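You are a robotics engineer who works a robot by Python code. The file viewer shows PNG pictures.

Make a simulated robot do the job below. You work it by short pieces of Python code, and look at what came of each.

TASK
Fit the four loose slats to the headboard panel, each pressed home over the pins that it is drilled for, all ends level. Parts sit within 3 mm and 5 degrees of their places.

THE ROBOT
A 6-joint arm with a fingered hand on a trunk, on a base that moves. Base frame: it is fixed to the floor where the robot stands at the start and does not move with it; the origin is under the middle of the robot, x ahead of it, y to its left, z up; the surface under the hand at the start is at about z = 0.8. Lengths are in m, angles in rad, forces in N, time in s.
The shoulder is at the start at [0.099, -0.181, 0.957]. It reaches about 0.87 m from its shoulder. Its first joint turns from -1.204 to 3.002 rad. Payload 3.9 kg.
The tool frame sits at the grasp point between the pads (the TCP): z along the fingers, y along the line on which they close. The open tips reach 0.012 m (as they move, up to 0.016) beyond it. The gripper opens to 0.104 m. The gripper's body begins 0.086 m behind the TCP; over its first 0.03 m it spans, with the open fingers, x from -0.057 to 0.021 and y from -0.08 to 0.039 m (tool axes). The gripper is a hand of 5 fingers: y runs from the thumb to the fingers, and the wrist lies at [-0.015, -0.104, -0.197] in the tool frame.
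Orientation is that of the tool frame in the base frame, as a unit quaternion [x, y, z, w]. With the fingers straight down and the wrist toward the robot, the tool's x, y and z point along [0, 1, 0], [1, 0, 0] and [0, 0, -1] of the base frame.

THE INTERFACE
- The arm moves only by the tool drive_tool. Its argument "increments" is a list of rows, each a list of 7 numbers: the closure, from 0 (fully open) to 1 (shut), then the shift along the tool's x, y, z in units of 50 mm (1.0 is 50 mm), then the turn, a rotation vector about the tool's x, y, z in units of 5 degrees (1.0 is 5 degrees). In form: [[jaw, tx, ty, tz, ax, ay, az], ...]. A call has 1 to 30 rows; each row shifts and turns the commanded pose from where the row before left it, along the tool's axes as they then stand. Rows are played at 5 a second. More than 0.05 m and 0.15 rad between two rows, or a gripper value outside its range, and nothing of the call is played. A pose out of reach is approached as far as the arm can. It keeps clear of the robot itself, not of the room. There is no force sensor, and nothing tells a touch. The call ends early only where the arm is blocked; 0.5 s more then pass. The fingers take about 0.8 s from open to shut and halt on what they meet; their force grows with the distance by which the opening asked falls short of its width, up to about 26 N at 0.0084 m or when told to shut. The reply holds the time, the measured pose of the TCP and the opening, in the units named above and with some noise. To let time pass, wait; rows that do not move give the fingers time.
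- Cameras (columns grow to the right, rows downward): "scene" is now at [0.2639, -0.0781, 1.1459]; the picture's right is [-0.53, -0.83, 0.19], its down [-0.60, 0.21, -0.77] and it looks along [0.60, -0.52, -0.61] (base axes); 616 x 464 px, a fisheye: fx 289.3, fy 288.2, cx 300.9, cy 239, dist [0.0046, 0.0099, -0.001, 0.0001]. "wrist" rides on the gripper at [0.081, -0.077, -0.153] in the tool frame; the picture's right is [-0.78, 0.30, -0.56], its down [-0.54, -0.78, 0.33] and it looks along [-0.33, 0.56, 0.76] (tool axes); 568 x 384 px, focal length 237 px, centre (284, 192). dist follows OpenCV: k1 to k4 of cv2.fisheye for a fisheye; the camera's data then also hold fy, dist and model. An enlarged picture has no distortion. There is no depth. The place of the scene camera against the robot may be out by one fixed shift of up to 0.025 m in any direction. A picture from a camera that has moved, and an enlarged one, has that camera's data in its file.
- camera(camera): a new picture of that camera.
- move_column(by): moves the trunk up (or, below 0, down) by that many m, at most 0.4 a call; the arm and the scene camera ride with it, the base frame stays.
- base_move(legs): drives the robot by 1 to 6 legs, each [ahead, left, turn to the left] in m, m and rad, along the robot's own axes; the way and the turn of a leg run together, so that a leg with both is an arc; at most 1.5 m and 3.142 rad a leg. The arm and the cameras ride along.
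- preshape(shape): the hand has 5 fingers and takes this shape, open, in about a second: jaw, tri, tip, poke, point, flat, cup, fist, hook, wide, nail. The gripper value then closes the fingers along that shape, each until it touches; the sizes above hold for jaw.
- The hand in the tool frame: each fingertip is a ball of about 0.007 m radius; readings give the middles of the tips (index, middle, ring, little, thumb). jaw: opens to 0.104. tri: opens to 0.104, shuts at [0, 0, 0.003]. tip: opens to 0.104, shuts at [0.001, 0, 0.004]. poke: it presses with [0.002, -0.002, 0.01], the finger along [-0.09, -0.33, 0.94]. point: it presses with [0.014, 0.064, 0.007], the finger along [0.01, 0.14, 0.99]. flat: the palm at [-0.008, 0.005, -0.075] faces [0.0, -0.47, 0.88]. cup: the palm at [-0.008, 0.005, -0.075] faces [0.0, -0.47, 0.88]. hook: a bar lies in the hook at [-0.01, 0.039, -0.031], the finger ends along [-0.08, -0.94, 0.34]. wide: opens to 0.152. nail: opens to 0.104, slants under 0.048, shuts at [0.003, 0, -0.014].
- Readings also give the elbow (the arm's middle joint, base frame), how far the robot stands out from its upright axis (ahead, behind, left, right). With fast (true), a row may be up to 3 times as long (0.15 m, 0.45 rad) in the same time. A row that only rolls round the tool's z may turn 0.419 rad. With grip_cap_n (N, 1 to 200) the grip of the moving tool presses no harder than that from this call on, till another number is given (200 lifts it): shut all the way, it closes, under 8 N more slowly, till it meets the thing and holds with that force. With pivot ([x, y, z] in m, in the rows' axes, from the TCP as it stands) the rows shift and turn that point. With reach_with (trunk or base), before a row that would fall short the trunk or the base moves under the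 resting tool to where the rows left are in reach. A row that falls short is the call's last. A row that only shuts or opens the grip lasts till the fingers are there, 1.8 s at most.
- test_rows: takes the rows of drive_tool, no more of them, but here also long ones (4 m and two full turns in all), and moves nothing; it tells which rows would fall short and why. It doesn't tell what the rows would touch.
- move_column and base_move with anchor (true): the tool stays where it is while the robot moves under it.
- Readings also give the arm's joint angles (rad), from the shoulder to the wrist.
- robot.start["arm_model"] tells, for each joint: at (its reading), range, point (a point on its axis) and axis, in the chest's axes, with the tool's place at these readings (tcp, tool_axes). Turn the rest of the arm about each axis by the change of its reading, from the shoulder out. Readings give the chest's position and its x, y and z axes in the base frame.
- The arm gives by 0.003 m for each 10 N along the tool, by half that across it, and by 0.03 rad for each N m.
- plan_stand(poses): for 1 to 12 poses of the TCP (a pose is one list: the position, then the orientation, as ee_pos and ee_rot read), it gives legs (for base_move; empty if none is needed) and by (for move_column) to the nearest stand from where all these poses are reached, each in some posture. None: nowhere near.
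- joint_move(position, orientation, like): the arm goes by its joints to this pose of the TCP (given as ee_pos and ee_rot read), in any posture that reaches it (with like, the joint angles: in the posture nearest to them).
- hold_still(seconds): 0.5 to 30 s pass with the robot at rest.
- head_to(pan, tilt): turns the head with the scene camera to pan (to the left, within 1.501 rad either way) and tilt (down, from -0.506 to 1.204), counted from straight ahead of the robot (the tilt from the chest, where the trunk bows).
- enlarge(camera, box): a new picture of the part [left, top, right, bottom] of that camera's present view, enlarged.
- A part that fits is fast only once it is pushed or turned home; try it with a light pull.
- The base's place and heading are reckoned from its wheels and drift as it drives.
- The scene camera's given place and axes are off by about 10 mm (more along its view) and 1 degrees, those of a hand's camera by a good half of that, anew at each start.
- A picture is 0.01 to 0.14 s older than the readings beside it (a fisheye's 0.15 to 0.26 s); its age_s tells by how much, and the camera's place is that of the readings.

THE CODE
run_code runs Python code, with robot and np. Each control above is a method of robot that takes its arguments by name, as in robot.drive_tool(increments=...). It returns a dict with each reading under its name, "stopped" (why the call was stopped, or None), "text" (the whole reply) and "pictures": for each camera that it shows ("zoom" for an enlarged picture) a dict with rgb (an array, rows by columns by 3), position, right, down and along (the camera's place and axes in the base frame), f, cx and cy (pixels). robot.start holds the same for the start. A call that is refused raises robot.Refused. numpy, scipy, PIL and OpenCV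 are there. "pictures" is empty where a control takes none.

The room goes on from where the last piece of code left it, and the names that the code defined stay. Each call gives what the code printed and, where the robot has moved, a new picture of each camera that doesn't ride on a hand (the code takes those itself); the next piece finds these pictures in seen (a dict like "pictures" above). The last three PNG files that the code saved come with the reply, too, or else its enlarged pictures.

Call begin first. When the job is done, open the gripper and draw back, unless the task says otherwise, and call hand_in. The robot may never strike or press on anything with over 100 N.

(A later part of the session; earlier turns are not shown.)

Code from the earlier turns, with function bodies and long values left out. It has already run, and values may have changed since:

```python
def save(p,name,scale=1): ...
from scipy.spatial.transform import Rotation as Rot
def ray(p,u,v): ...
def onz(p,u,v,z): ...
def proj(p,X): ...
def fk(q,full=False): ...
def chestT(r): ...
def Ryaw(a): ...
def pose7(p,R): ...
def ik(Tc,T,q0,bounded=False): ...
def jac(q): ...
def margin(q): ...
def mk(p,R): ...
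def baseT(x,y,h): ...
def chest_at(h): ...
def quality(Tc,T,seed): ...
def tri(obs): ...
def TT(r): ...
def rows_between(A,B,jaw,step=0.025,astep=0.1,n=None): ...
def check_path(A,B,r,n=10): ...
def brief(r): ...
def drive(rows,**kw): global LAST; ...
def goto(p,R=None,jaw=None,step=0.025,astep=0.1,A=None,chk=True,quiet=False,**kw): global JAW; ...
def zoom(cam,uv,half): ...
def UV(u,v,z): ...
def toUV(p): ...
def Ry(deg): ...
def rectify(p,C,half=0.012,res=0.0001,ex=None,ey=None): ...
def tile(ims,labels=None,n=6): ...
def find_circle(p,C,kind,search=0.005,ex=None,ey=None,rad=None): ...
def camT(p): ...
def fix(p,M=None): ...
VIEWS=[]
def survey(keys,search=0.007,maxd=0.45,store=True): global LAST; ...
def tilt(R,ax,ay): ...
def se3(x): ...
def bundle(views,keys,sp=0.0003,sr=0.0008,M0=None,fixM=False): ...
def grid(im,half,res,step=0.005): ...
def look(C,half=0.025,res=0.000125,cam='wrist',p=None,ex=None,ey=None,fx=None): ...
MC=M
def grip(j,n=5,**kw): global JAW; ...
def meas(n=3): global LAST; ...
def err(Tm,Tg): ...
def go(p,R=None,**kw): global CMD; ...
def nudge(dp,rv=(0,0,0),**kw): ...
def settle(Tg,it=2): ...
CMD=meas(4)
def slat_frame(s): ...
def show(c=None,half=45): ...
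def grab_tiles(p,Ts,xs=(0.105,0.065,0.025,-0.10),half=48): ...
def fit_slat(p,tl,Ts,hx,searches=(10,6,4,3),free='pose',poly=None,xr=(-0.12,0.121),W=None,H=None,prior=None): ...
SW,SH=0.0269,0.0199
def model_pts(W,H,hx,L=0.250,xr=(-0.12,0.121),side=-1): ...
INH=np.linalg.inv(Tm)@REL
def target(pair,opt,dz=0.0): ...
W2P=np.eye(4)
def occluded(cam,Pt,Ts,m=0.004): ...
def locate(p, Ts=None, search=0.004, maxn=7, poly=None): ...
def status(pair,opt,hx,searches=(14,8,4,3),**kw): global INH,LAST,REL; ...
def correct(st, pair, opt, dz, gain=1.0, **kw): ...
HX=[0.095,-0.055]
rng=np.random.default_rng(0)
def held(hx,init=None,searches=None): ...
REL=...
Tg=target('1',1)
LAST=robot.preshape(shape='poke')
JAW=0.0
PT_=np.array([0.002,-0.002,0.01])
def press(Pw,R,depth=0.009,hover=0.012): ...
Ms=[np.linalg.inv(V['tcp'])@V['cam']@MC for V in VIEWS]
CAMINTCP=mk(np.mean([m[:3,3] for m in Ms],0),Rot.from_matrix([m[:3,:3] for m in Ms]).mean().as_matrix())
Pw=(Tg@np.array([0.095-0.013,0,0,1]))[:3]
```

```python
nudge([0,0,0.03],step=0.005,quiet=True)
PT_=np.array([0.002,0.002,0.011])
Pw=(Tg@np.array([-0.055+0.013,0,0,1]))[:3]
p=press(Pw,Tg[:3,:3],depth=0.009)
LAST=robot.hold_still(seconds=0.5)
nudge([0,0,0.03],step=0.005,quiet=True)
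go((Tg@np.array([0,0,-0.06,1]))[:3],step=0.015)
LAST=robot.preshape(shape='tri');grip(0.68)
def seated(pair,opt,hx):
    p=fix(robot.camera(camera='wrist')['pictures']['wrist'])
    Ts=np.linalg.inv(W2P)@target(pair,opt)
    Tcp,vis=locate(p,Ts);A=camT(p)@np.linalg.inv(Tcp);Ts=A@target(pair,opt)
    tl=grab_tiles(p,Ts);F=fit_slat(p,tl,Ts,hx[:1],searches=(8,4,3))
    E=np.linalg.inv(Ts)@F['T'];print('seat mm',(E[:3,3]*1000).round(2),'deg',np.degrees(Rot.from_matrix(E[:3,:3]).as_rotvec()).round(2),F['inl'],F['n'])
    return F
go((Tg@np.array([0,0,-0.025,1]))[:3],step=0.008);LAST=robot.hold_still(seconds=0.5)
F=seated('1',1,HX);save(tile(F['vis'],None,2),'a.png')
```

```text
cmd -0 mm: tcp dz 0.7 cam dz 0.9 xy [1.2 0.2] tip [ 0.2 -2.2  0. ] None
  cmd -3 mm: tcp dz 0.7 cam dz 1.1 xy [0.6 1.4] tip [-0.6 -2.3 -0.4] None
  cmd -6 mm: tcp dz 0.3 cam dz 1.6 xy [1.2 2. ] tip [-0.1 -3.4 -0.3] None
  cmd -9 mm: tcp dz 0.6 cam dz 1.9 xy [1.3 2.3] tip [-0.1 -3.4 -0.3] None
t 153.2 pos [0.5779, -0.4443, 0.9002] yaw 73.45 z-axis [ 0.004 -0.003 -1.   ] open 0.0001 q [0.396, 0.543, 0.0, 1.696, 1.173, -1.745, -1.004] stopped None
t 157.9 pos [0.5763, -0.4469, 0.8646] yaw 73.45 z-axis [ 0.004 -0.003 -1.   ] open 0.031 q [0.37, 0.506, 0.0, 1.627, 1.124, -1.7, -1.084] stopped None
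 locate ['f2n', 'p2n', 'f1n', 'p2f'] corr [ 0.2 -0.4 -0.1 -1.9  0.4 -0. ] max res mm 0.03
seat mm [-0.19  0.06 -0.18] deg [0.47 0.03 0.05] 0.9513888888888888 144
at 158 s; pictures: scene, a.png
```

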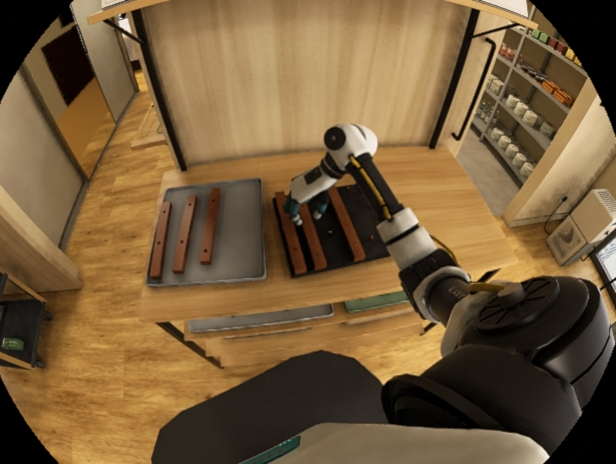

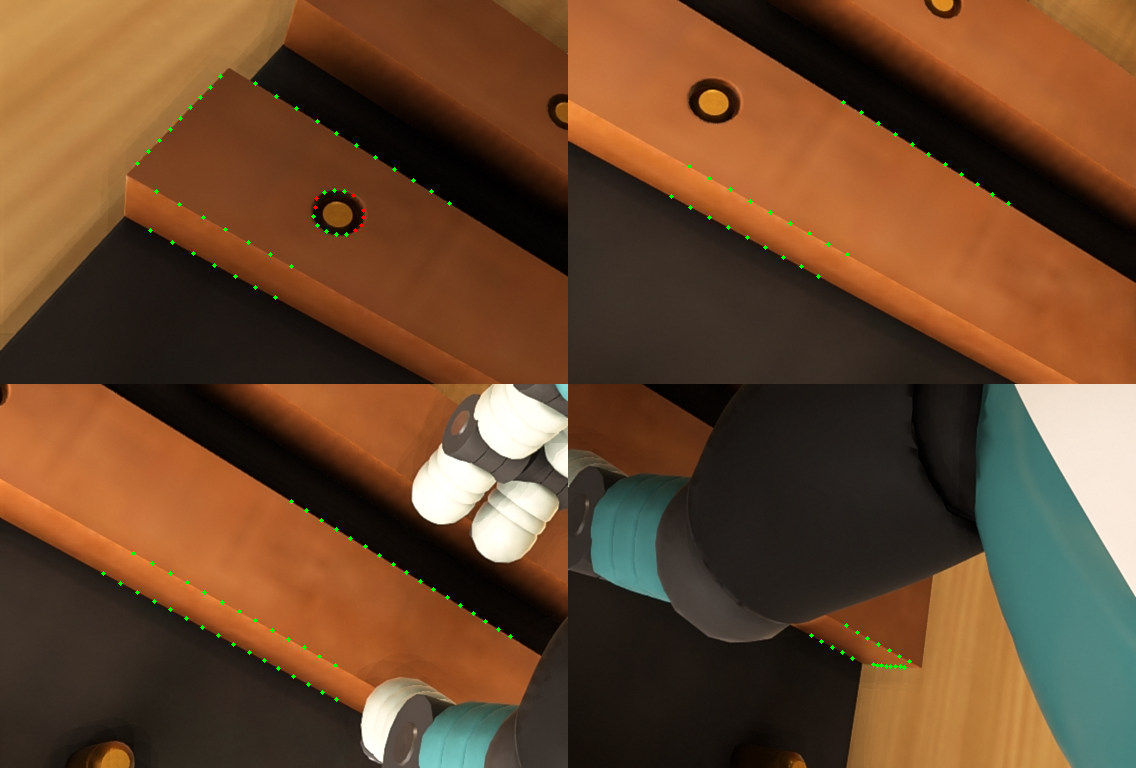

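```python
def tcp_cam():
    return camT(fix(robot.camera(camera='wrist')['pictures']['wrist']))@np.linalg.inv(CAMINTCP)
def pulltest(pair,opt,hx):
    Tg=np.linalg.inv(W2P)@target(pair,opt)
    Gp=(Tg@np.array([0,-0.001,-0.010,1]))[:3]
    go(Gp,Tg[:3,:3],step=0.004,quiet=True);c=tcp_cam();d=Gp-c[:3,3];print(' off',(Tg[:3,:3].T@d*1000).round(1))
    nudge(d+[0,0,-0.0085],step=0.002,quiet=True);c=tcp_cam();print(' at',((np.linalg.inv(Tg)@c)[:3,3]*1000).round(1),LAST['fingertips'])
    grip(1.0,4,grip_cap_n=4);print(' open',LAST['opening'],LAST['fingertips'])
    nudge([0,0,0.005],step=0.001,quiet=True);c=tcp_cam();print(' pulled',((np.linalg.inv(Tg)@c)[:3,3]*1000).round(1),LAST['opening'],LAST['fingertips'])
    return seated(pair,opt,hx)
F=pulltest('1',1,HX);save(tile(F['vis'],None,2),'a.png')
```

```text
off [ 1.  -1.9  1.7]
 at [ 0.4 -1.2 -3.3] [[0.0072, 0.024, 0.0038], [-0.0088, 0.0224, 0.0043], [-0.024, -0.0066, -0.0548], [-0.036, -0.0093, -0.0626], [-0.0002, -0.0245, 0.0027]]
 open 0.0224 [[0.0096, 0.0197, 0.0048], [-0.0081, 0.019, 0.0043], [-0.0253, -0.0077, -0.0611], [-0.0358, -0.0081, -0.0662], [-0.0001, -0.0196, 0.0028]]
 pulled [-0.4 -1.  -2.7] 0.0216 [[0.0096, 0.0197, 0.0048], [-0.0085, 0.02, 0.0039], [-0.0241, -0.0061, -0.0619], [-0.0353, -0.0069, -0.0671], [-0.0004, -0.0185, 0.0032]]
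 locate ['f2n', 'p2n', 'f1n', 'p2f'] corr [ 0.1 -1.  -0.  -0.9  0.5  0.8] max res mm 0.02
seat mm [-0.19  0.06 -0.11] deg [0.45 0.09 0.03] 0.9448818897637795 127
at 163 s; pictures: scene, a.png
```

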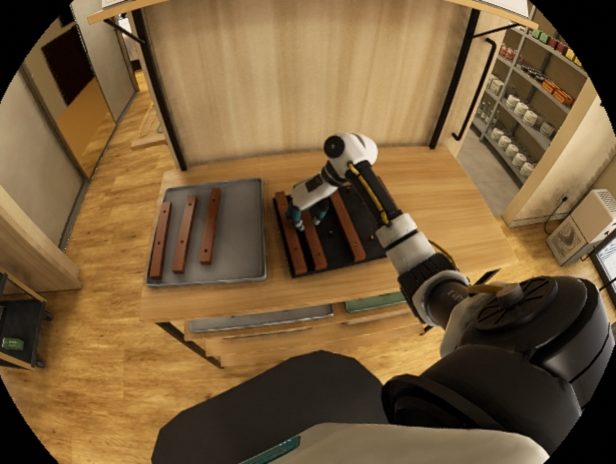

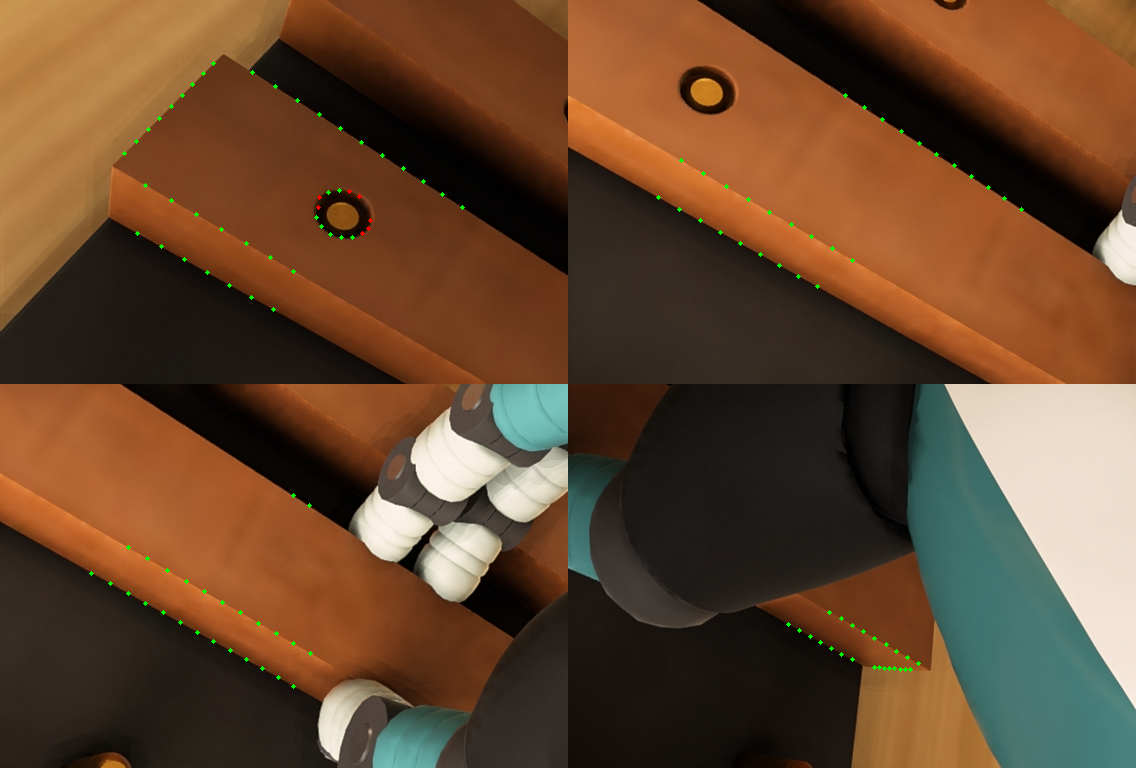

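```python
nudge([0,0,0.002],step=0.001,quiet=True);c=tcp_cam();print(' pulled',((np.linalg.inv(Tg)@c)[:3,3]*1000).round(1),LAST['opening'],LAST['fingertips'],CMD[:3,3],LAST['ee_pos'])
F=seated('1',1,HX)
nudge([0,0,-0.003],step=0.001,quiet=True)
grip(0.68,4,grip_cap_n=200);print(LAST['ee_pos'],LAST['opening'])
nudge([0,0,0.03],step=0.005)
F=seated('1',1,HX);save(F['vis'][0],'a.png')
```

```text
pulled [ 0.7 -0.1 -6.2] 0.0214 [[0.0095, 0.0197, 0.0045], [-0.0085, 0.02, 0.0039], [-0.0241, -0.0061, -0.0619], [-0.0353, -0.0069, -0.0671], [-0.0004, -0.0185, 0.0032]] [ 0.574  -0.4492  0.846 ] [0.5757, -0.4475, 0.8449]
 locate ['f2n', 'p2n', 'f1n', 'p2f'] corr [-0.3  0.3  0.2 -0.3 -0.6 -0.2] max res mm 0.03
seat mm [-0.18  0.05 -0.12] deg [0.45 0.09 0.03] 0.9453125 128
[0.5747, -0.4472, 0.844] 0.0323
t 168.3 pos [0.5743, -0.4482, 0.875] yaw 73.32 z-axis [ 0.003 -0.005 -1.   ] open 0.0323 q [0.368, 0.525, 0.0, 1.651, 1.147, -1.707, -1.063] stopped None
 locate ['f2n', 'p2n', 'f1n', 'p2f'] corr [ 0.1  0.5  0.  -0.9  0.   0.1] max res mm 0.03
seat mm [-0.17  0.04 -0.22] deg [ 0.48 -0.01  0.05] 0.9513888888888888 144
at 168 s; pictures: scene, a.png
```

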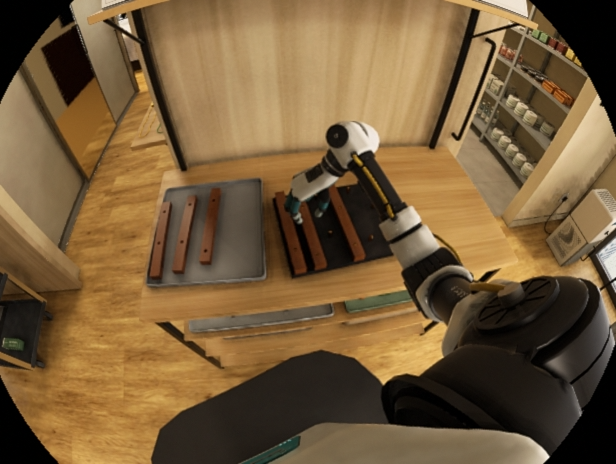

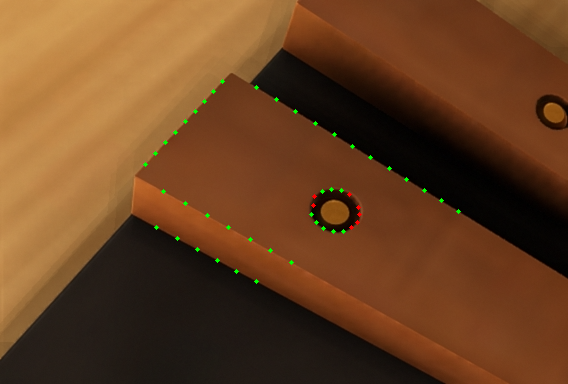

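```python
GONE=set()
def hover_over(s,opt,zh=0.855):
    c,h=slat_frame(s);R=Ryaw(h+opt*np.pi/2)
    if CMD[2,3]<0.90: go(np.r_[CMD[:2,3],0.91],step=0.012,quiet=True)
    m,sg,q=check_path(CMD,mk([c[0],c[1],0.818],R),LAST);print('margin',m,sg,q)
    go([c[0],c[1],0.91],R,jaw=0.58,quiet=True);go([c[0],c[1],zh],step=0.012)
    return mk(c,R)
def refit(Ts,hx):
    global LAST
    LAST=robot.hold_still(seconds=0.5)
    p=fix(robot.camera(camera='wrist')['pictures']['wrist']);tl=grab_tiles(p,Ts);best=None
    for i in range(12):
        T=Ts if i==0 else Ts@se3(rng.normal(size=6)*[0.002,0.003,0.0005,0,0,0.02])
        try: F=fit_slat(p,tl,T,hx[:1],searches=(24,14,8,4,3),poly=HANDPOLY3)
        except Exception: continue
        if best is None or F['inl']*F['n']>best['inl']*best['n']: best=F
        if F['inl']>0.88 and F['n']>90: break
    F=best;E=np.linalg.inv(Ts)@F['T'];print('refit mm',(E[:3,3]*1000).round(2),'deg',np.degrees(Rot.from_matrix(E[:3,:3]).as_rotvec()).round(2),F['inl'],F['n'],'top z',F['T'][2,3])
    F['p']=p;return F
HANDPOLY3=np.array([(266,205),(278,185),(298,165),(345,150),(375,148),(420,186),(568,262),(568,384),(430,384),(385,335),(372,290),(335,300),(305,312),(270,302),(253,280),(256,255),(275,255),(298,262),(308,238),(296,232)],np.float32)
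Ts=hover_over('2',1);HX=[0.04,-0.09]
F=refit(Ts,HX);save(tile(F['vis'],None,2),'a.png');save(F['p'],'b.png',1.5)
```

```text
margin 0.19484539740446724 0.0430410781651854 [ 0.9151 -0.2066  0.      0.6379  0.4234 -1.1822 -1.0556]
t 174.2 pos [0.7357, -0.1591, 0.8553] yaw 63.29 z-axis [-0.    -0.002 -1.   ] open 0.0426 q [0.866, -0.225, 0.0, 0.853, 0.377, -1.328, -0.981] stopped None
refit mm [-0.06 -0.46  0.51] deg [ 0.01 -0.21 -0.05] 0.958041958041958 143 top z 0.8229501384316571
at 175 s; pictures: scene, a.png, b.png
```

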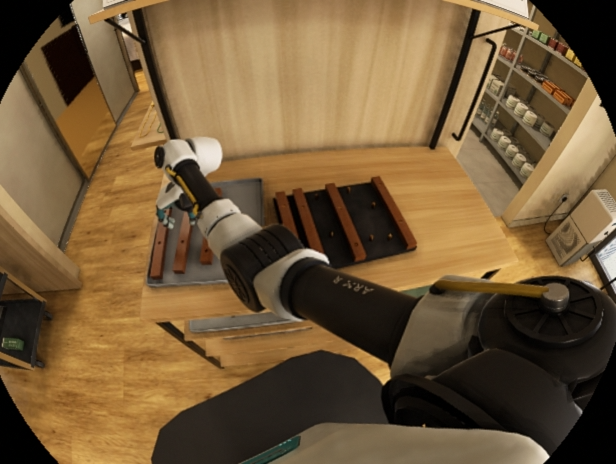

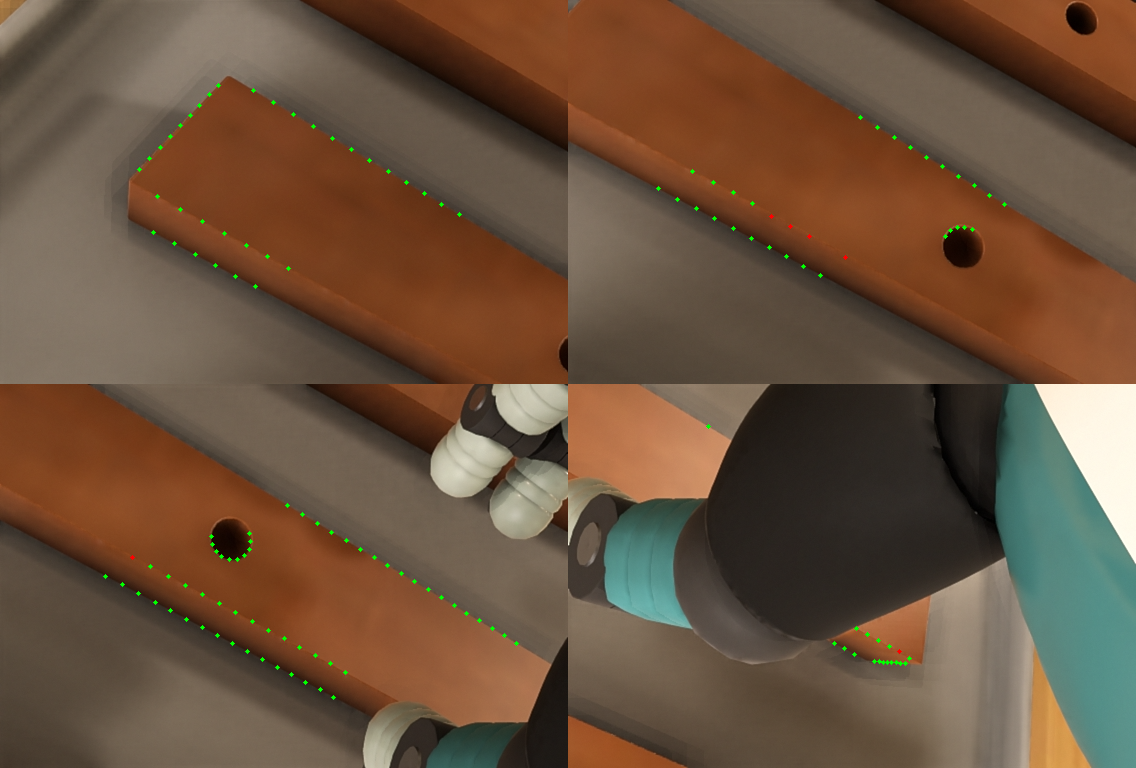

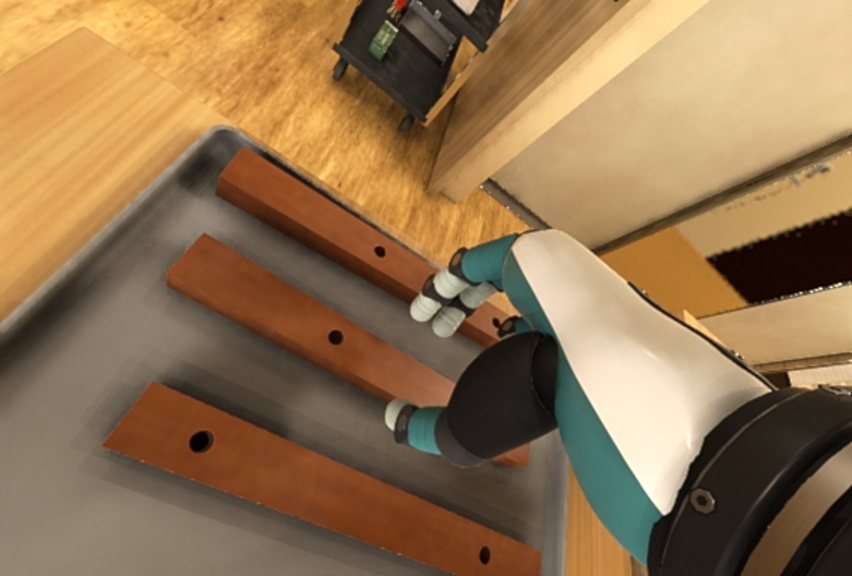

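```python
def pick(Tsl,depth=0.0030):
    global REL,INH
    Gp=Tsl[:3,3]-[0,0,depth]
    c=tcp_cam();d=Gp+[0,0,0.012]-c[:3,3];nudge(d,step=0.005,quiet=True)
    c=tcp_cam();d=Gp-c[:3,3];print(' off',(Tsl[:3,:3].T@d*1000).round(1));nudge(d,step=0.003,quiet=True)
    c=tcp_cam();print(' at',((np.linalg.inv(Tsl)@c)[:3,3]*1000).round(1),LAST['fingertips'])
    grip(1.0,6,grip_cap_n=6);grip(1.0,4,grip_cap_n=200);print(' open',LAST['opening'],LAST['fingertips'])
    if not 0.015<LAST['opening']<0.03: raise Exception('no grip')
    nudge([0,0,0.015],step=0.003,quiet=True);nudge([0,0,0.06],step=0.008)
pick(F['T'])
LAST=robot.hold_still(seconds=1.0)
F=held(HX[:1]);REL=F['rel'];INH=CAMINTCP@REL
save(tile(F['vis'],None,2),'a.png')
```

```text
off [ 1.  -0.3 11.4]
 at [ 1.1 -0.5  3.3] [[0.0091, 0.0294, 0.0042], [-0.007, 0.029, 0.0041], [-0.0249, -0.0074, -0.0561], [-0.0353, -0.008, -0.0616], [0.0002, -0.0298, 0.0036]]
 open 0.0182 [[0.0096, 0.0165, 0.0044], [-0.009, 0.0162, 0.0035], [-0.0255, -0.0039, -0.0647], [-0.0367, -0.0058, -0.0709], [-0.0002, -0.0203, 0.0034]]
t 183.8 pos [0.7312, -0.1594, 0.8948] yaw 63.29 z-axis [ 0.002 -0.    -1.   ] open 0.0178 q [0.852, -0.239, 0.0, 1.004, 0.354, -1.452, -0.927] stopped None
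in hand mm [-1.1  -3.45 -1.79] deg [0.34 0.57 0.81] med 0.12 inl 0.94 n 130 tries 2 tips [  9.6  16.5   4.4  -9.6  15.7   3.9  -0.2 -20.3   3.4]
at 185 s; pictures: scene, a.png
```

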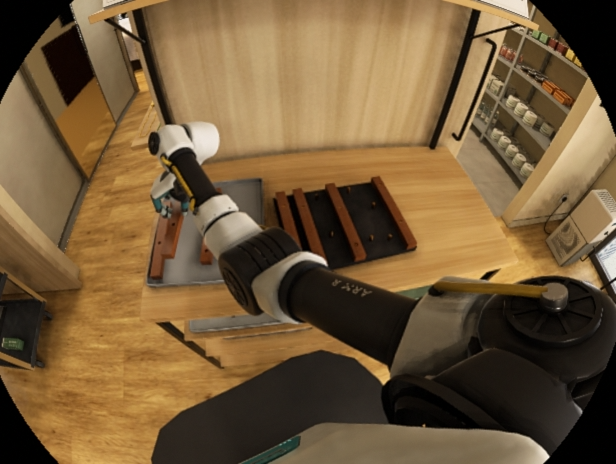

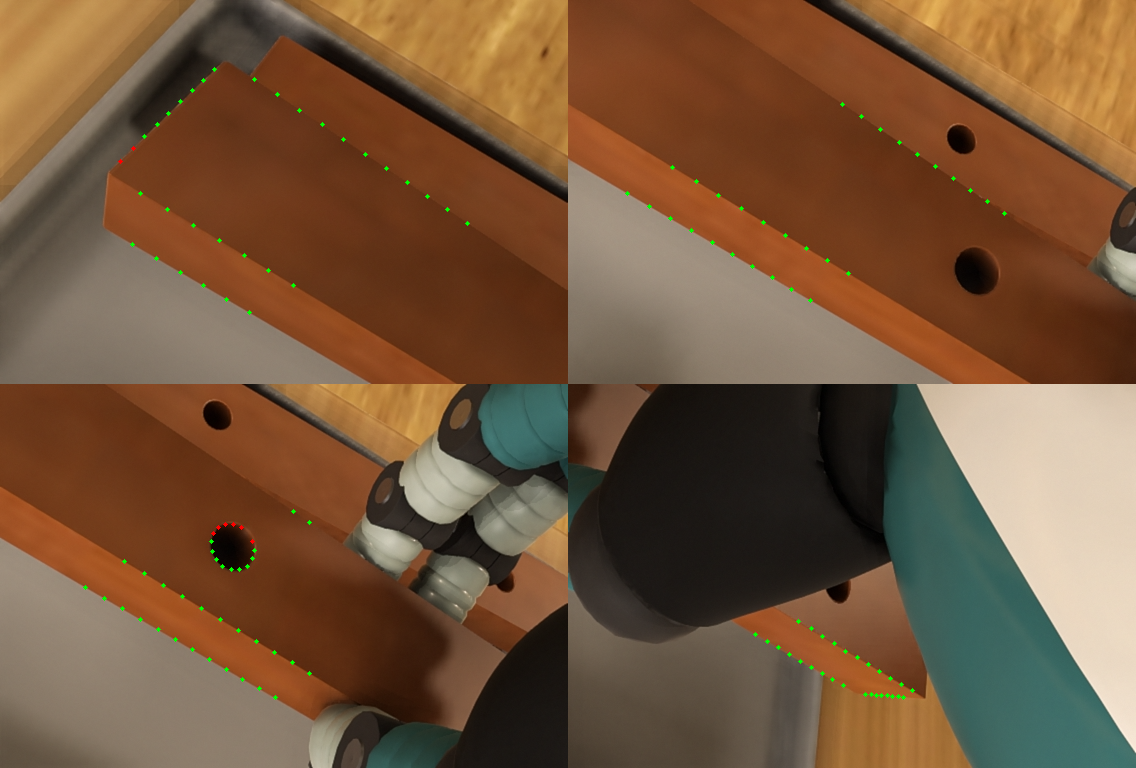

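```python
def carry(pair,opt,dz=0.042):
    Tg=np.linalg.inv(W2P)@target(pair,opt,dz)@np.linalg.inv(INH)
    go(np.r_[Tg[:2,3],max(0.90,min(CMD[2,3],0.91))],Tg[:3,:3],step=0.015,astep=0.05,quiet=True)
    go(Tg[:3,3],step=0.006)
def lineup(pair,opt,hx,tol=0.0009):
    st=status(pair,opt,hx)
    for dz in (0.031,0.024,0.023,0.023,0.023):
        if st['F']['inl']<0.85: raise Exception('poor fit')
        correct(st,pair,opt,dz,gain=1.0 if dz>0.0235 else 0.7,step=0.004,astep=0.02)
        st=status(pair,opt,hx)
        e=max(np.linalg.norm((st['E']@np.array([h,0,SH,1]))[:2]-[h,0]) for h in hx)
        if dz<0.025 and e<tol: break
    return st
carry('2',1)
st=lineup('2',1,HX)
save(st['vis'],'a.png');save(st['F']['p'],'b.png',1.5)
```

```text
t 191.6 pos [0.562, -0.4919, 0.8791] yaw 74.13 z-axis [ 0.013  0.008 -1.   ] open 0.0173 q [0.34, 0.665, 0.0, 1.616, 1.29, -1.662, -1.121] stopped None
in hand mm [ 0.33 -0.77 -3.16] deg [ 0.62  1.15 -0.2 ] med 0.11 inl 0.96 n 129 tries 1 tips [  9.6  16.5   4.4  -5.9  16.4   4.1   2.2 -20.4   3.7]
 locate ['p3n', 'f2n', 'f2f', 'p1n', 'f1n'] corr [-0.2  0.1  0.2 -0.6 -2.6  0.7] max res mm 0.07
 hole x=0.040 bottom: along 1.36 across -0.66 mm, above pin top 23.5 mm
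 hole x=-0.090 bottom: along 1.38 across 1.15 mm, above pin top 22.0 mm
 slat rot deg [ 0.05  0.68 -0.8 ] tcp [0.5621, -0.4917, 0.8793] open 0.0174
 correct mm [  1.2  -0.2 -11.7] mrad [ -2.4 -11.6 -13.9]
in hand mm [ 0.14 -1.96 -3.73] deg [ 0.58  1.35 -0.03] med 0.14 inl 0.97 n 129 tries 1 tips [  9.6  16.5   4.4  -5.9  16.4   4.1   2.2 -20.4   3.7]
 locate ['p3n', 'f2n', 'f2f', 'p1n', 'f1n'] corr [ 0.3  0.5  0.2  0.2 -3.2 -1.1] max res mm 0.09
 hole x=0.040 bottom: along -0.01 across 0.11 mm, above pin top 11.0 mm
 hole x=-0.090 bottom: along -0.01 across 0.76 mm, above pin top 11.2 mm
 slat rot deg [ 0.24 -0.1  -0.28] tcp [0.563, -0.4903, 0.8666] open 0.0174
 correct mm [-0.1 -0.4 -6.7] mrad [ 4.5  0.5 -4.9]
in hand mm [-0.48 -0.89 -4.42] deg [0.74 0.88 1.75] med 0.16 inl 0.97 n 132 tries 2 tips [  9.6  16.5   4.4  -5.9  16.4   4.1   2.2 -19.8   2.7]
 locate ['p3n', 'f2n', 'f2f', 'p1n', 'f1n'] corr [-1.7 -0.   0.3 -1.3 -2.2  1.6] max res mm 0.10
 hole x=0.040 bottom: along -0.35 across 1.91 mm, above pin top 3.8 mm
 hole x=-0.090 bottom: along -0.29 across -1.90 mm, above pin top 5.0 mm
 slat rot deg [ 0.36 -0.54  1.68] tcp [0.5641, -0.4908, 0.8601] open 0.0174
 correct mm [-0.4 -0.8 -0.8] mrad [ 8.6  7.2 29.4]
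in hand mm [ 0.53 -3.   -3.42] deg [0.71 0.92 1.71] med 0.15 inl 0.97 n 132 tries 1 tips [  9.6  16.5   4.4  -5.9  16.4   4.1   2.2 -19.8   2.7]
 locate ['p3n', 'f2n', 'f2f', 'p1n', 'f1n'] corr [-0.5 -1.2  0.1 -0.4 -2.4 -0.3] max res mm 0.07
 hole x=0.040 bottom: along -0.36 across 1.32 mm, above pin top 2.8 mm
 hole x=-0.090 bottom: along -0.34 across -0.81 mm, above pin top 2.8 mm
 slat rot deg [-0.04 -0.02  0.94] tcp [0.5652, -0.4905, 0.8585] open 0.0174
 correct mm [-0.6 -0.5  0.6] mrad [-0.6  0.5 16.4]
in hand mm [ 2.4  -2.32 -0.92] deg [0.67 0.82 1.44] med 0.12 inl 0.97 n 132 tries 1 tips [  9.6  16.5   4.4  -5.9  16.4   4.1   2.2 -19.8   2.7]
 locate ['p3n', 'f2n', 'f2f', 'p1n', 'f1n'] corr [ 1.3 -0.  -0.5 -1.2 -1.9 -0. ] max res mm 0.06
 hole x=0.040 bottom: along 0.45 across 0.20 mm, above pin top 3.7 mm
 hole x=-0.090 bottom: along 0.45 across 0.12 mm, above pin top 3.7 mm
 slat rot deg [-0.16 -0.02  0.04] tcp [0.5642, -0.4906, 0.8608] open 0.0173
at 198 s; pictures: scene, a.png, b.png
```

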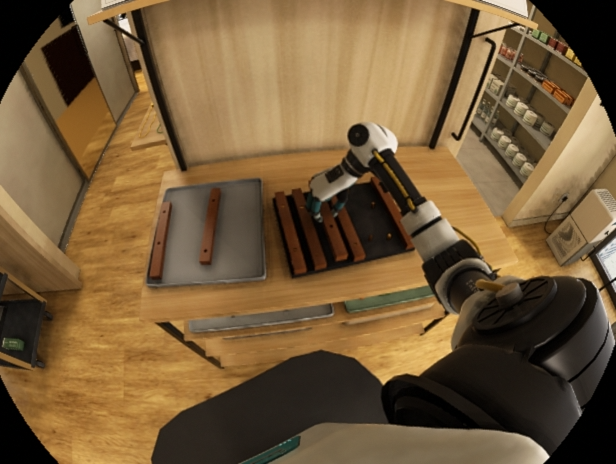

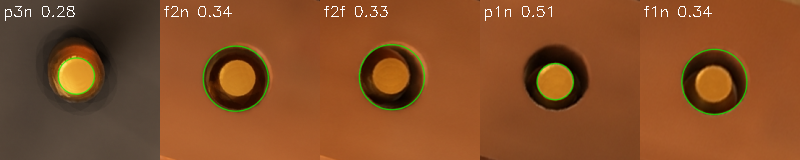

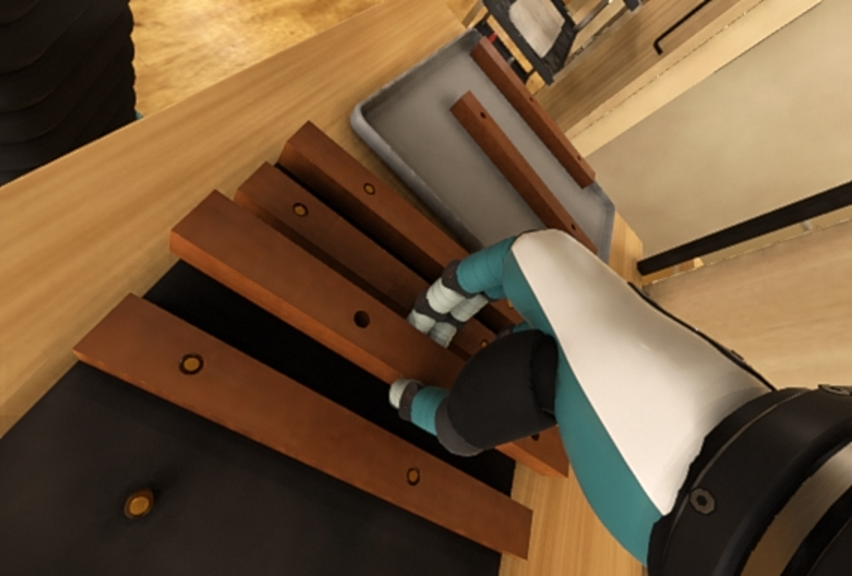

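```python
def depth_of(st,hx): return [float((st['E']@np.array([h,0,SH,1]))[2]) for h in hx]
def lat_of(st,hx): return max(np.linalg.norm((st['E']@np.array([h,0,SH,1]))[:2]-[h,0]) for h in hx)
def insert(pair,opt,hx,st,goal=0.012):
    for i in range(7):
        d0=depth_of(st,hx)
        if np.mean(d0)>goal-0.001: break
        dz=min(0.003 if np.mean(d0)<0.001 else 0.004,goal-np.mean(d0))
        e=st['E'][:3,3].copy();e[2]=0;Rw=st['Sw'][:3,:3]
        nudge(-0.5*Rw@e+[0,0,-dz],step=0.001,quiet=True)
        st=status(pair,opt,hx);d=depth_of(st,hx)
        if abs(d[0]-d[1])>0.003 or lat_of(st,hx)>0.0019 or st['F']['inl']<0.85: print('CHECK');break
    return st
st=insert('2',1,HX,st)
pw=show()
```

```text
in hand mm [ 0.11 -1.65 -2.64] deg [0.98 0.58 0.66] med 0.14 inl 0.95 n 131 tries 1 tips [ 10.5  16.4   3.4  -9.   17.    4.    0.  -19.    2.9]
 locate ['p3n', 'f2n', 'f2f', 'p1n', 'f1n'] corr [ 0.2 -0.2 -0.3 -1.5 -2.3  0.1] max res mm 0.08
 hole x=0.040 bottom: along -0.51 across 0.10 mm, above pin top 0.8 mm
 hole x=-0.090 bottom: along -0.50 across 1.76 mm, above pin top 1.4 mm
 slat rot deg [ 0.18 -0.25 -0.73] tcp [0.5637, -0.4905, 0.8571] open 0.0174
in hand mm [-0.68 -2.26 -2.7 ] deg [1.04 0.45 0.82] med 0.12 inl 0.97 n 131 tries 1 tips [ 10.5  16.4   3.4  -9.   17.    4.    0.  -19.    2.9]
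 locate ['p3n', 'f2n', 'f2f', 'p1n', 'f1n'] corr [-0.5 -1.2 -0.4 -0.4 -2.7  0.1] max res mm 0.07
 hole x=0.040 bottom: along 0.26 across -0.48 mm, above pin top -2.4 mm
 hole x=-0.090 bottom: along 0.27 across 0.92 mm, above pin top -1.6 mm
 slat rot deg [ 0.19 -0.35 -0.61] tcp [0.5632, -0.4911, 0.8539] open 0.0174
in hand mm [-0.06 -1.78 -3.78] deg [1.29 0.51 1.74] med 0.12 inl 0.97 n 132 tries 1 tips [  8.   16.4   3.4  -9.8  16.    3.9   0.  -19.    2.9]
 locate ['p3n', 'f2n', 'f2f', 'p1n', 'f1n'] corr [ 0.2 -0.7  0.1  0.4 -3.2  0.1] max res mm 0.07
 hole x=0.040 bottom: along -0.52 across 0.31 mm, above pin top -6.2 mm
 hole x=-0.090 bottom: along -0.52 across -0.29 mm, above pin top -5.6 mm
 slat rot deg [ 0.43 -0.25  0.27] tcp [0.5637, -0.4916, 0.8491] open 0.0176
in hand mm [ 0.88 -0.31 -3.35] deg [1.12 0.68 1.33] med 0.16 inl 0.95 n 131 tries 1 tips [  8.   16.4   3.4  -9.8  16.    3.9  -0.7 -19.1   2.9]
 locate ['p3n', 'f2n', 'f2f', 'p1n', 'f1n'] corr [-0.3  0.7 -0.1 -1.8 -2.3 -1. ] max res mm 0.07
 hole x=0.040 bottom: along -0.53 across -0.52 mm, above pin top -9.8 mm
 hole x=-0.090 bottom: along -0.53 across -0.29 mm, above pin top -9.4 mm
 slat rot deg [ 0.35 -0.2  -0.1 ] tcp [0.5638, -0.4921, 0.8464] open 0.0176
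in hand mm [-2.51 -1.62 -2.67] deg [1.19 0.78 0.77] med 0.18 inl 0.90 n 131 tries 1 tips [  8.   16.4   3.4  -8.3  16.1   3.7  -0.7 -19.1   2.9]
 locate ['p3n', 'f2n', 'f2f', 'p1n', 'f1n'] corr [-0.4 -0.8 -0.8 -0.3 -3.1 -0.1] max res mm 0.06
 hole x=0.040 bottom: along -0.21 across -0.54 mm, above pin top -11.8 mm
 hole x=-0.090 bottom: along -0.20 across 0.51 mm, above pin top -11.8 mm
 slat rot deg [ 0.48 -0.02 -0.46] tcp [0.5619, -0.4909, 0.844] open 0.0177
at 207 s; pictures: scene, a.png, b.png
```

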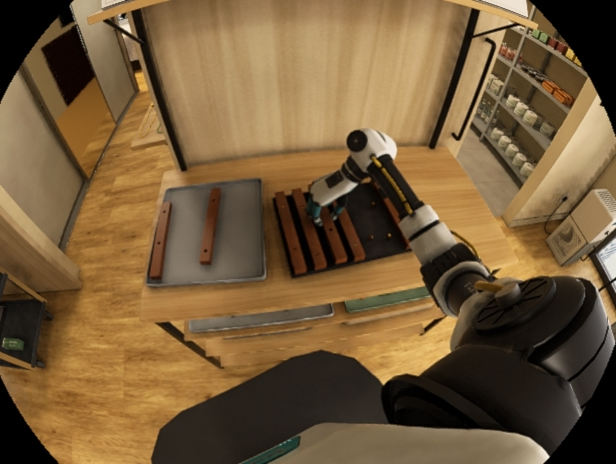

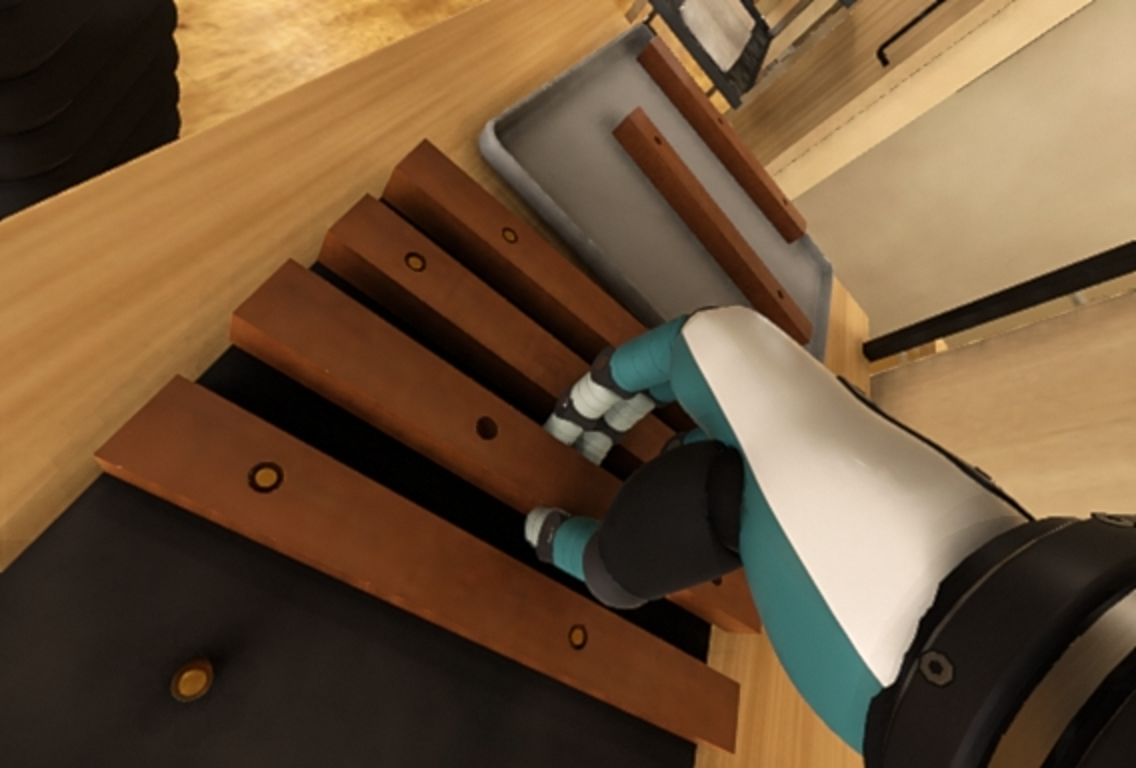

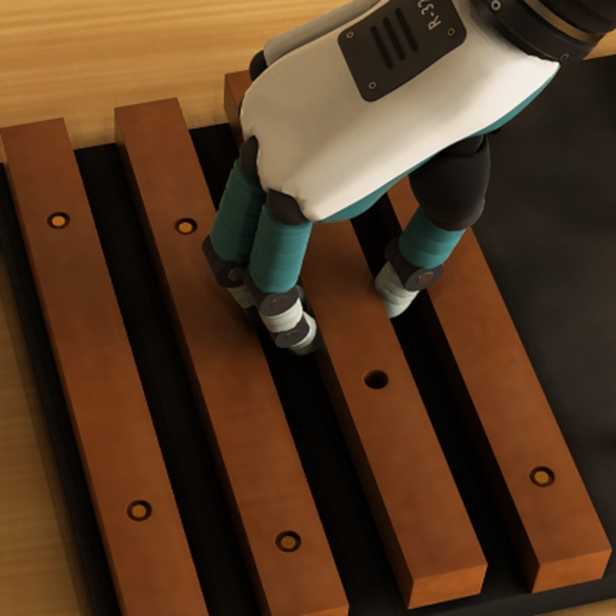

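```python
nudge([0,0,-0.001],quiet=True)
grip(0.68,4);print(LAST['opening'],LAST['fingertips'])
nudge([0,0,0.025],step=0.005);LAST=robot.hold_still(seconds=0.5)
F=seated('2',1,HX)
pw=show()
```

```text
0.0341 [[0.008, 0.024, 0.0038], [-0.0089, 0.023, 0.0032], [-0.0247, -0.0065, -0.0539], [-0.0372, -0.0079, -0.0633], [0.0003, -0.0238, 0.003]]
t 210.1 pos [0.5612, -0.4903, 0.8682] yaw 74.95 z-axis [ 0.021  0.009 -1.   ] open 0.0337 q [0.335, 0.653, 0.0, 1.59, 1.281, -1.653, -1.162] stopped None
 locate ['p3n', 'f2n', 'f2f', 'p1n', 'f1n'] corr [ 1.2 -0.1 -0.7 -0.1 -1.3 -0.5] max res mm 0.05
seat mm [ 0.   -0.29 -0.07] deg [-0.24  0.33 -0.14] 0.9246575342465754 146
at 211 s; pictures: scene, a.png, b.png
```

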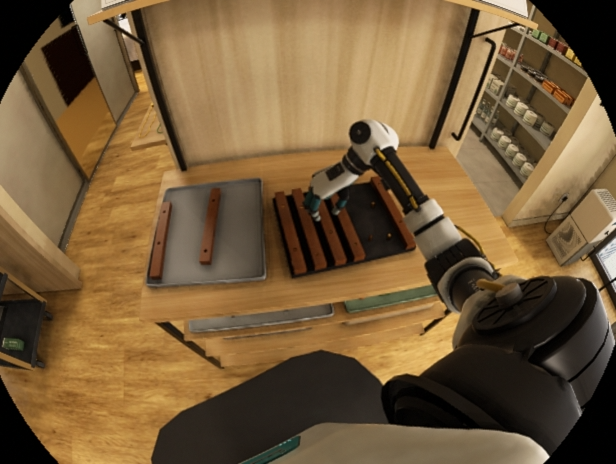

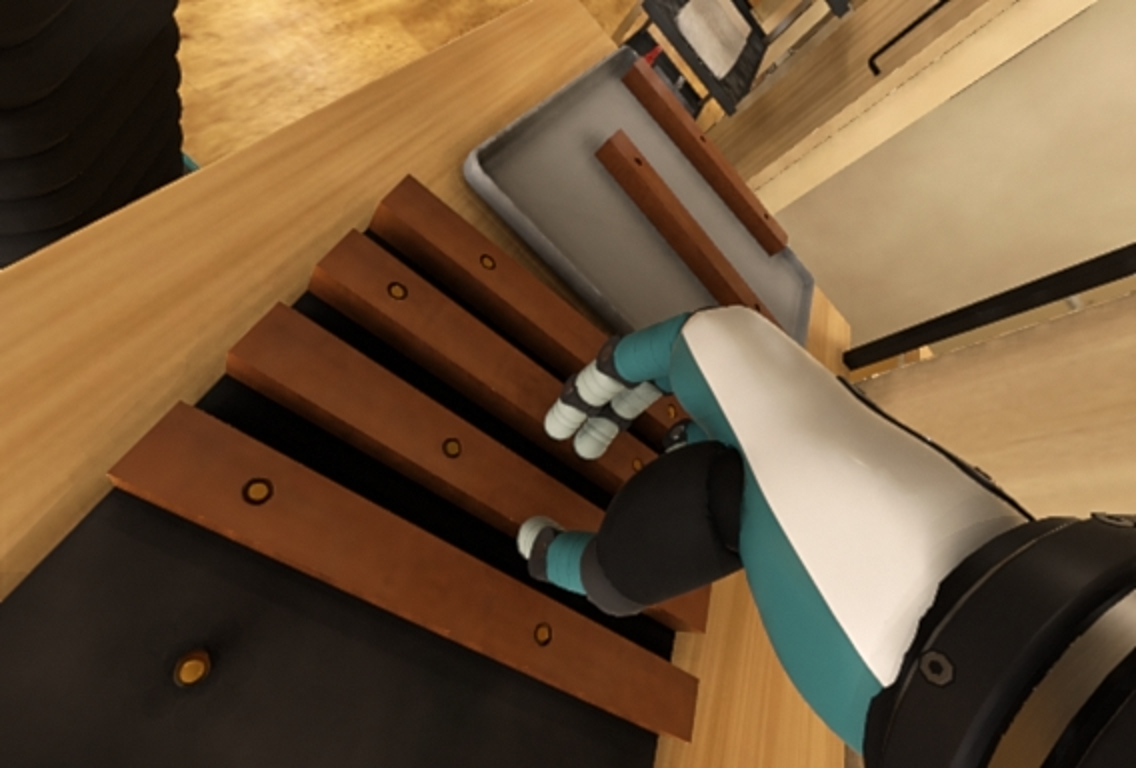

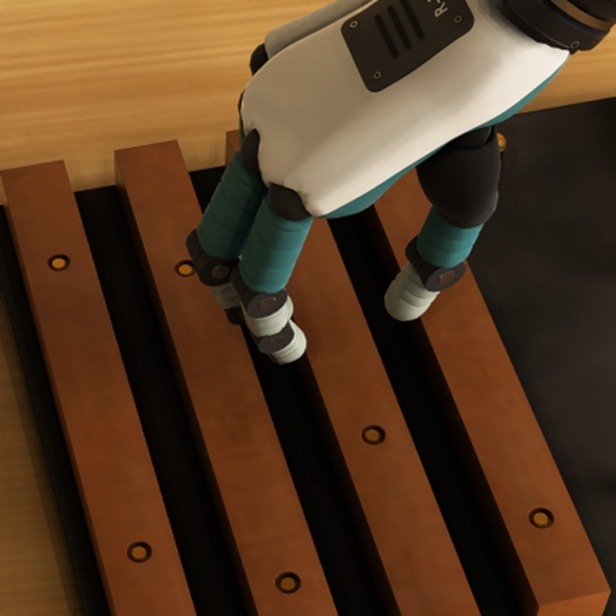

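```python
def press_home(pair,hx,opt=1,R=None,depth=0.009):
    global LAST,JAW
    Tg=np.linalg.inv(W2P)@target(pair,opt);R=Tg[:3,:3] if R is None else R
    go(np.r_[CMD[:2,3],0.895],step=0.01,quiet=True)
    if LAST['shape']!='poke': LAST=robot.preshape(shape='poke');JAW=0.0
    for h in hx:
        Pw=(Tg@np.array([h-np.sign(h)*0.013,0,0,1]))[:3]
        press(Pw,R,depth=depth);LAST=robot.hold_still(seconds=0.5)
        nudge([0,0,0.03],step=0.005,quiet=True)
press_home('2',HX)
Tg=target('2',1)
go((Tg@np.array([0,0,-0.06,1]))[:3],step=0.015,quiet=True)
LAST=robot.preshape(shape='tri');grip(0.68)
go((Tg@np.array([0,0,-0.025,1]))[:3],step=0.008);LAST=robot.hold_still(seconds=0.5)
F=seated('2',1,HX);save(tile(F['vis'],None,2),'a.png')
```

```text
cmd -0 mm: tcp dz -0.1 cam dz -1.9 xy [-0.4  1.4] tip [ 0.2 -0.7 -0.4] None
  cmd -3 mm: tcp dz -0.3 cam dz -1.5 xy [0.9 0.9] tip [ 0.3 -1.8 -1.8] None
  cmd -6 mm: tcp dz -0.2 cam dz 0.0 xy [0.2 2.5] tip [ 0.3 -1.8 -1.8] None
  cmd -9 mm: tcp dz 0.5 cam dz -0.5 xy [0.  1.8] tip [ 0.3 -1.2 -0.9] None
  cmd -0 mm: tcp dz 1.6 cam dz 0.3 xy [ 0.3 -1.3] tip [0. 0. 0.] None
  cmd -3 mm: tcp dz 1.1 cam dz 0.3 xy [ 0.6 -0.5] tip [ 0.3 -0.4  0.3] None
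  cmd -6 mm: tcp dz 1.4 cam dz 1.2 xy [1.  1.2] tip [ 1.7 -1.7 -1.2] None
  cmd -9 mm: tcp dz 0.2 cam dz 1.0 xy [1.3 1.8] tip [ 1.7 -1.7 -1.2] None
t 240.8 pos [0.5621, -0.4918, 0.8643] yaw 73.68 z-axis [ 0.006  0.001 -1.   ] open 0.0324 q [0.337, 0.641, 0.0, 1.587, 1.257, -1.653, -1.143] stopped None
 locate ['p3n', 'f2n', 'f2f', 'p1n', 'f1n'] corr [ 0.5 -0.  -0.2 -0.2 -0.8  0.7] max res mm 0.06
seat mm [-0.32 -0.14 -0.52] deg [-0.29  0.33 -0.16] 0.920863309352518 139
at 241 s; pictures: scene, a.png
```

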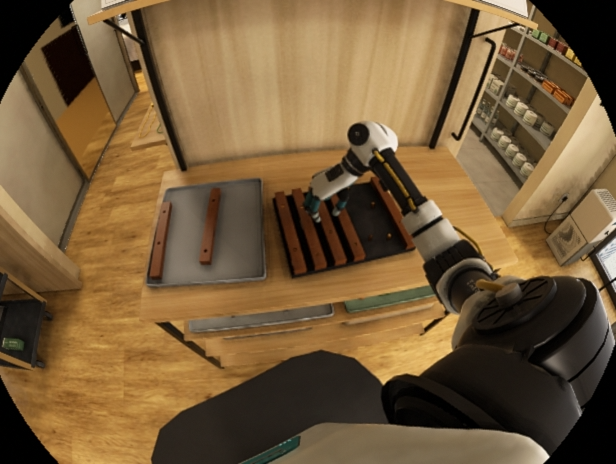

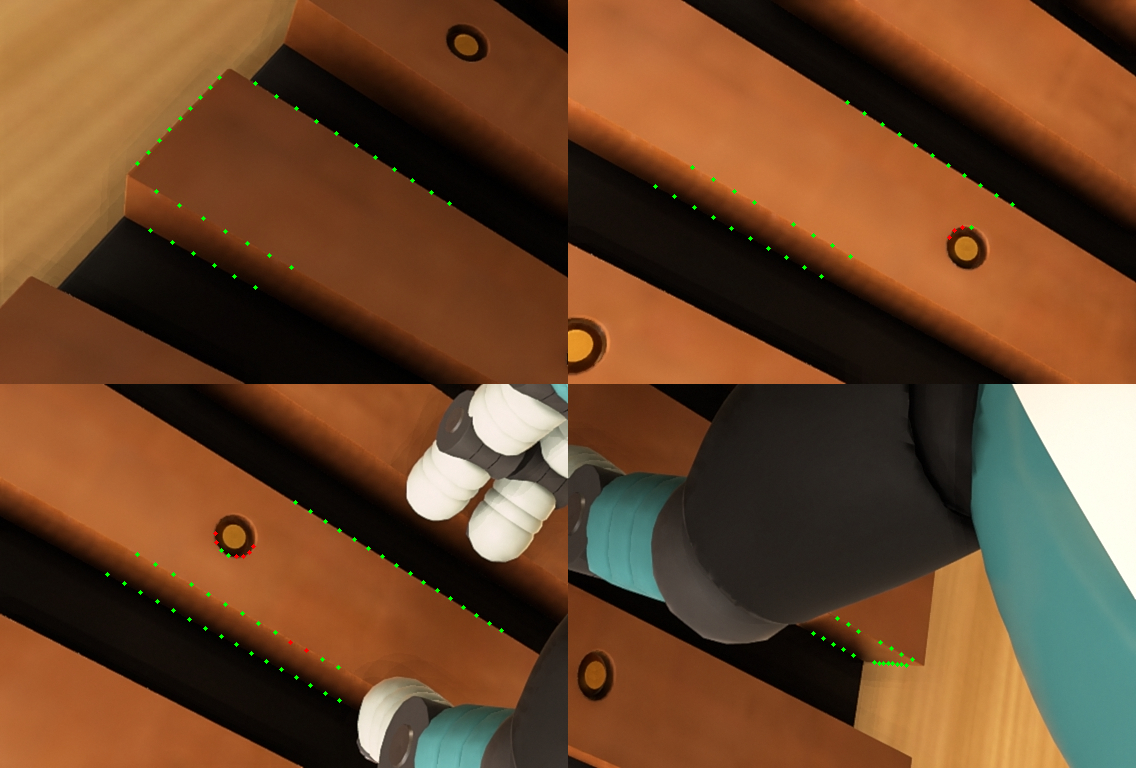

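```python
def pulltest(pair,opt,hx,x=0.0):
    global LAST
    Tg=np.linalg.inv(W2P)@target(pair,opt)
    Gp=(Tg@np.array([x,-0.001,-0.010,1]))[:3]
    go(Gp,Tg[:3,:3],step=0.004,quiet=True);c=tcp_cam();d=Gp-c[:3,3];print(' off',(Tg[:3,:3].T@d*1000).round(1))
    nudge(d*[0.7,0.7,1]+[0,0,-0.0085],step=0.002,quiet=True);c=tcp_cam();print(' at',((np.linalg.inv(Tg)@c)[:3,3]*1000).round(1),LAST['fingertips'])
    grip(1.0,4,grip_cap_n=4);c=tcp_cam();print(' gripped',((np.linalg.inv(Tg)@c)[:3,3]*1000).round(1),LAST['opening'])
    for dz in (0.004,0.003):
        nudge([0,0,dz],step=0.001,quiet=True);c=tcp_cam();print(' pulled',((np.linalg.inv(Tg)@c)[:3,3]*1000).round(1),LAST['opening'],LAST['fingertips'])
        F=seated(pair,opt,hx)
    nudge([0,0,-0.003],step=0.001,quiet=True)
    grip(0.68,4,grip_cap_n=200)
    nudge([0,0,0.025],step=0.005,quiet=True)
    return F
F=pulltest('2',1,HX);save(tile(F['vis'],None,2),'a.png')
```

```text
off [ 1.2 -0.3 -1.1]
 at [ 0.1  0.2 -4.9] [[0.0093, 0.0235, 0.0036], [-0.0098, 0.0228, 0.0027], [-0.0256, -0.0076, -0.0554], [-0.0358, -0.0089, -0.0622], [0.0, -0.0238, 0.0035]]
 gripped [-0.2  1.2 -3.1] 0.0226
 pulled [ 0.6  1.  -5. ] 0.0218 [[0.0091, 0.0192, 0.0041], [-0.0092, 0.0188, 0.004], [-0.0257, -0.007, -0.0624], [-0.0359, -0.0071, -0.0681], [-0.0002, -0.0201, 0.0031]]
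 locate ['p3n', 'f2n', 'f2f', 'p1n', 'f1n'] corr [-0.   0.5  0.1  0.4 -1.5  0.4] max res mm 0.06
seat mm [-0.25 -0.11 -0.36] deg [-0.34  0.24 -0.13] 0.9032258064516129 124
 pulled [  0.8   1.5 -11.2] 0.0199 [[0.0092, 0.0154, 0.0037], [-0.0095, 0.0159, 0.0034], [-0.0257, -0.007, -0.0624], [-0.0359, -0.0071, -0.0681], [0.0002, -0.0148, 0.0021]]
 locate ['p3n', 'f2n', 'f2f', 'p1n', 'f1n'] corr [-0.2  0.5  0.5  0.1 -1.7 -0.1] max res mm 0.06
seat mm [-0.25 -0.1  -0.42] deg [-0.23  0.21 -0.13] 0.8731343283582089 134
at 251 s; pictures: scene, a.png
```

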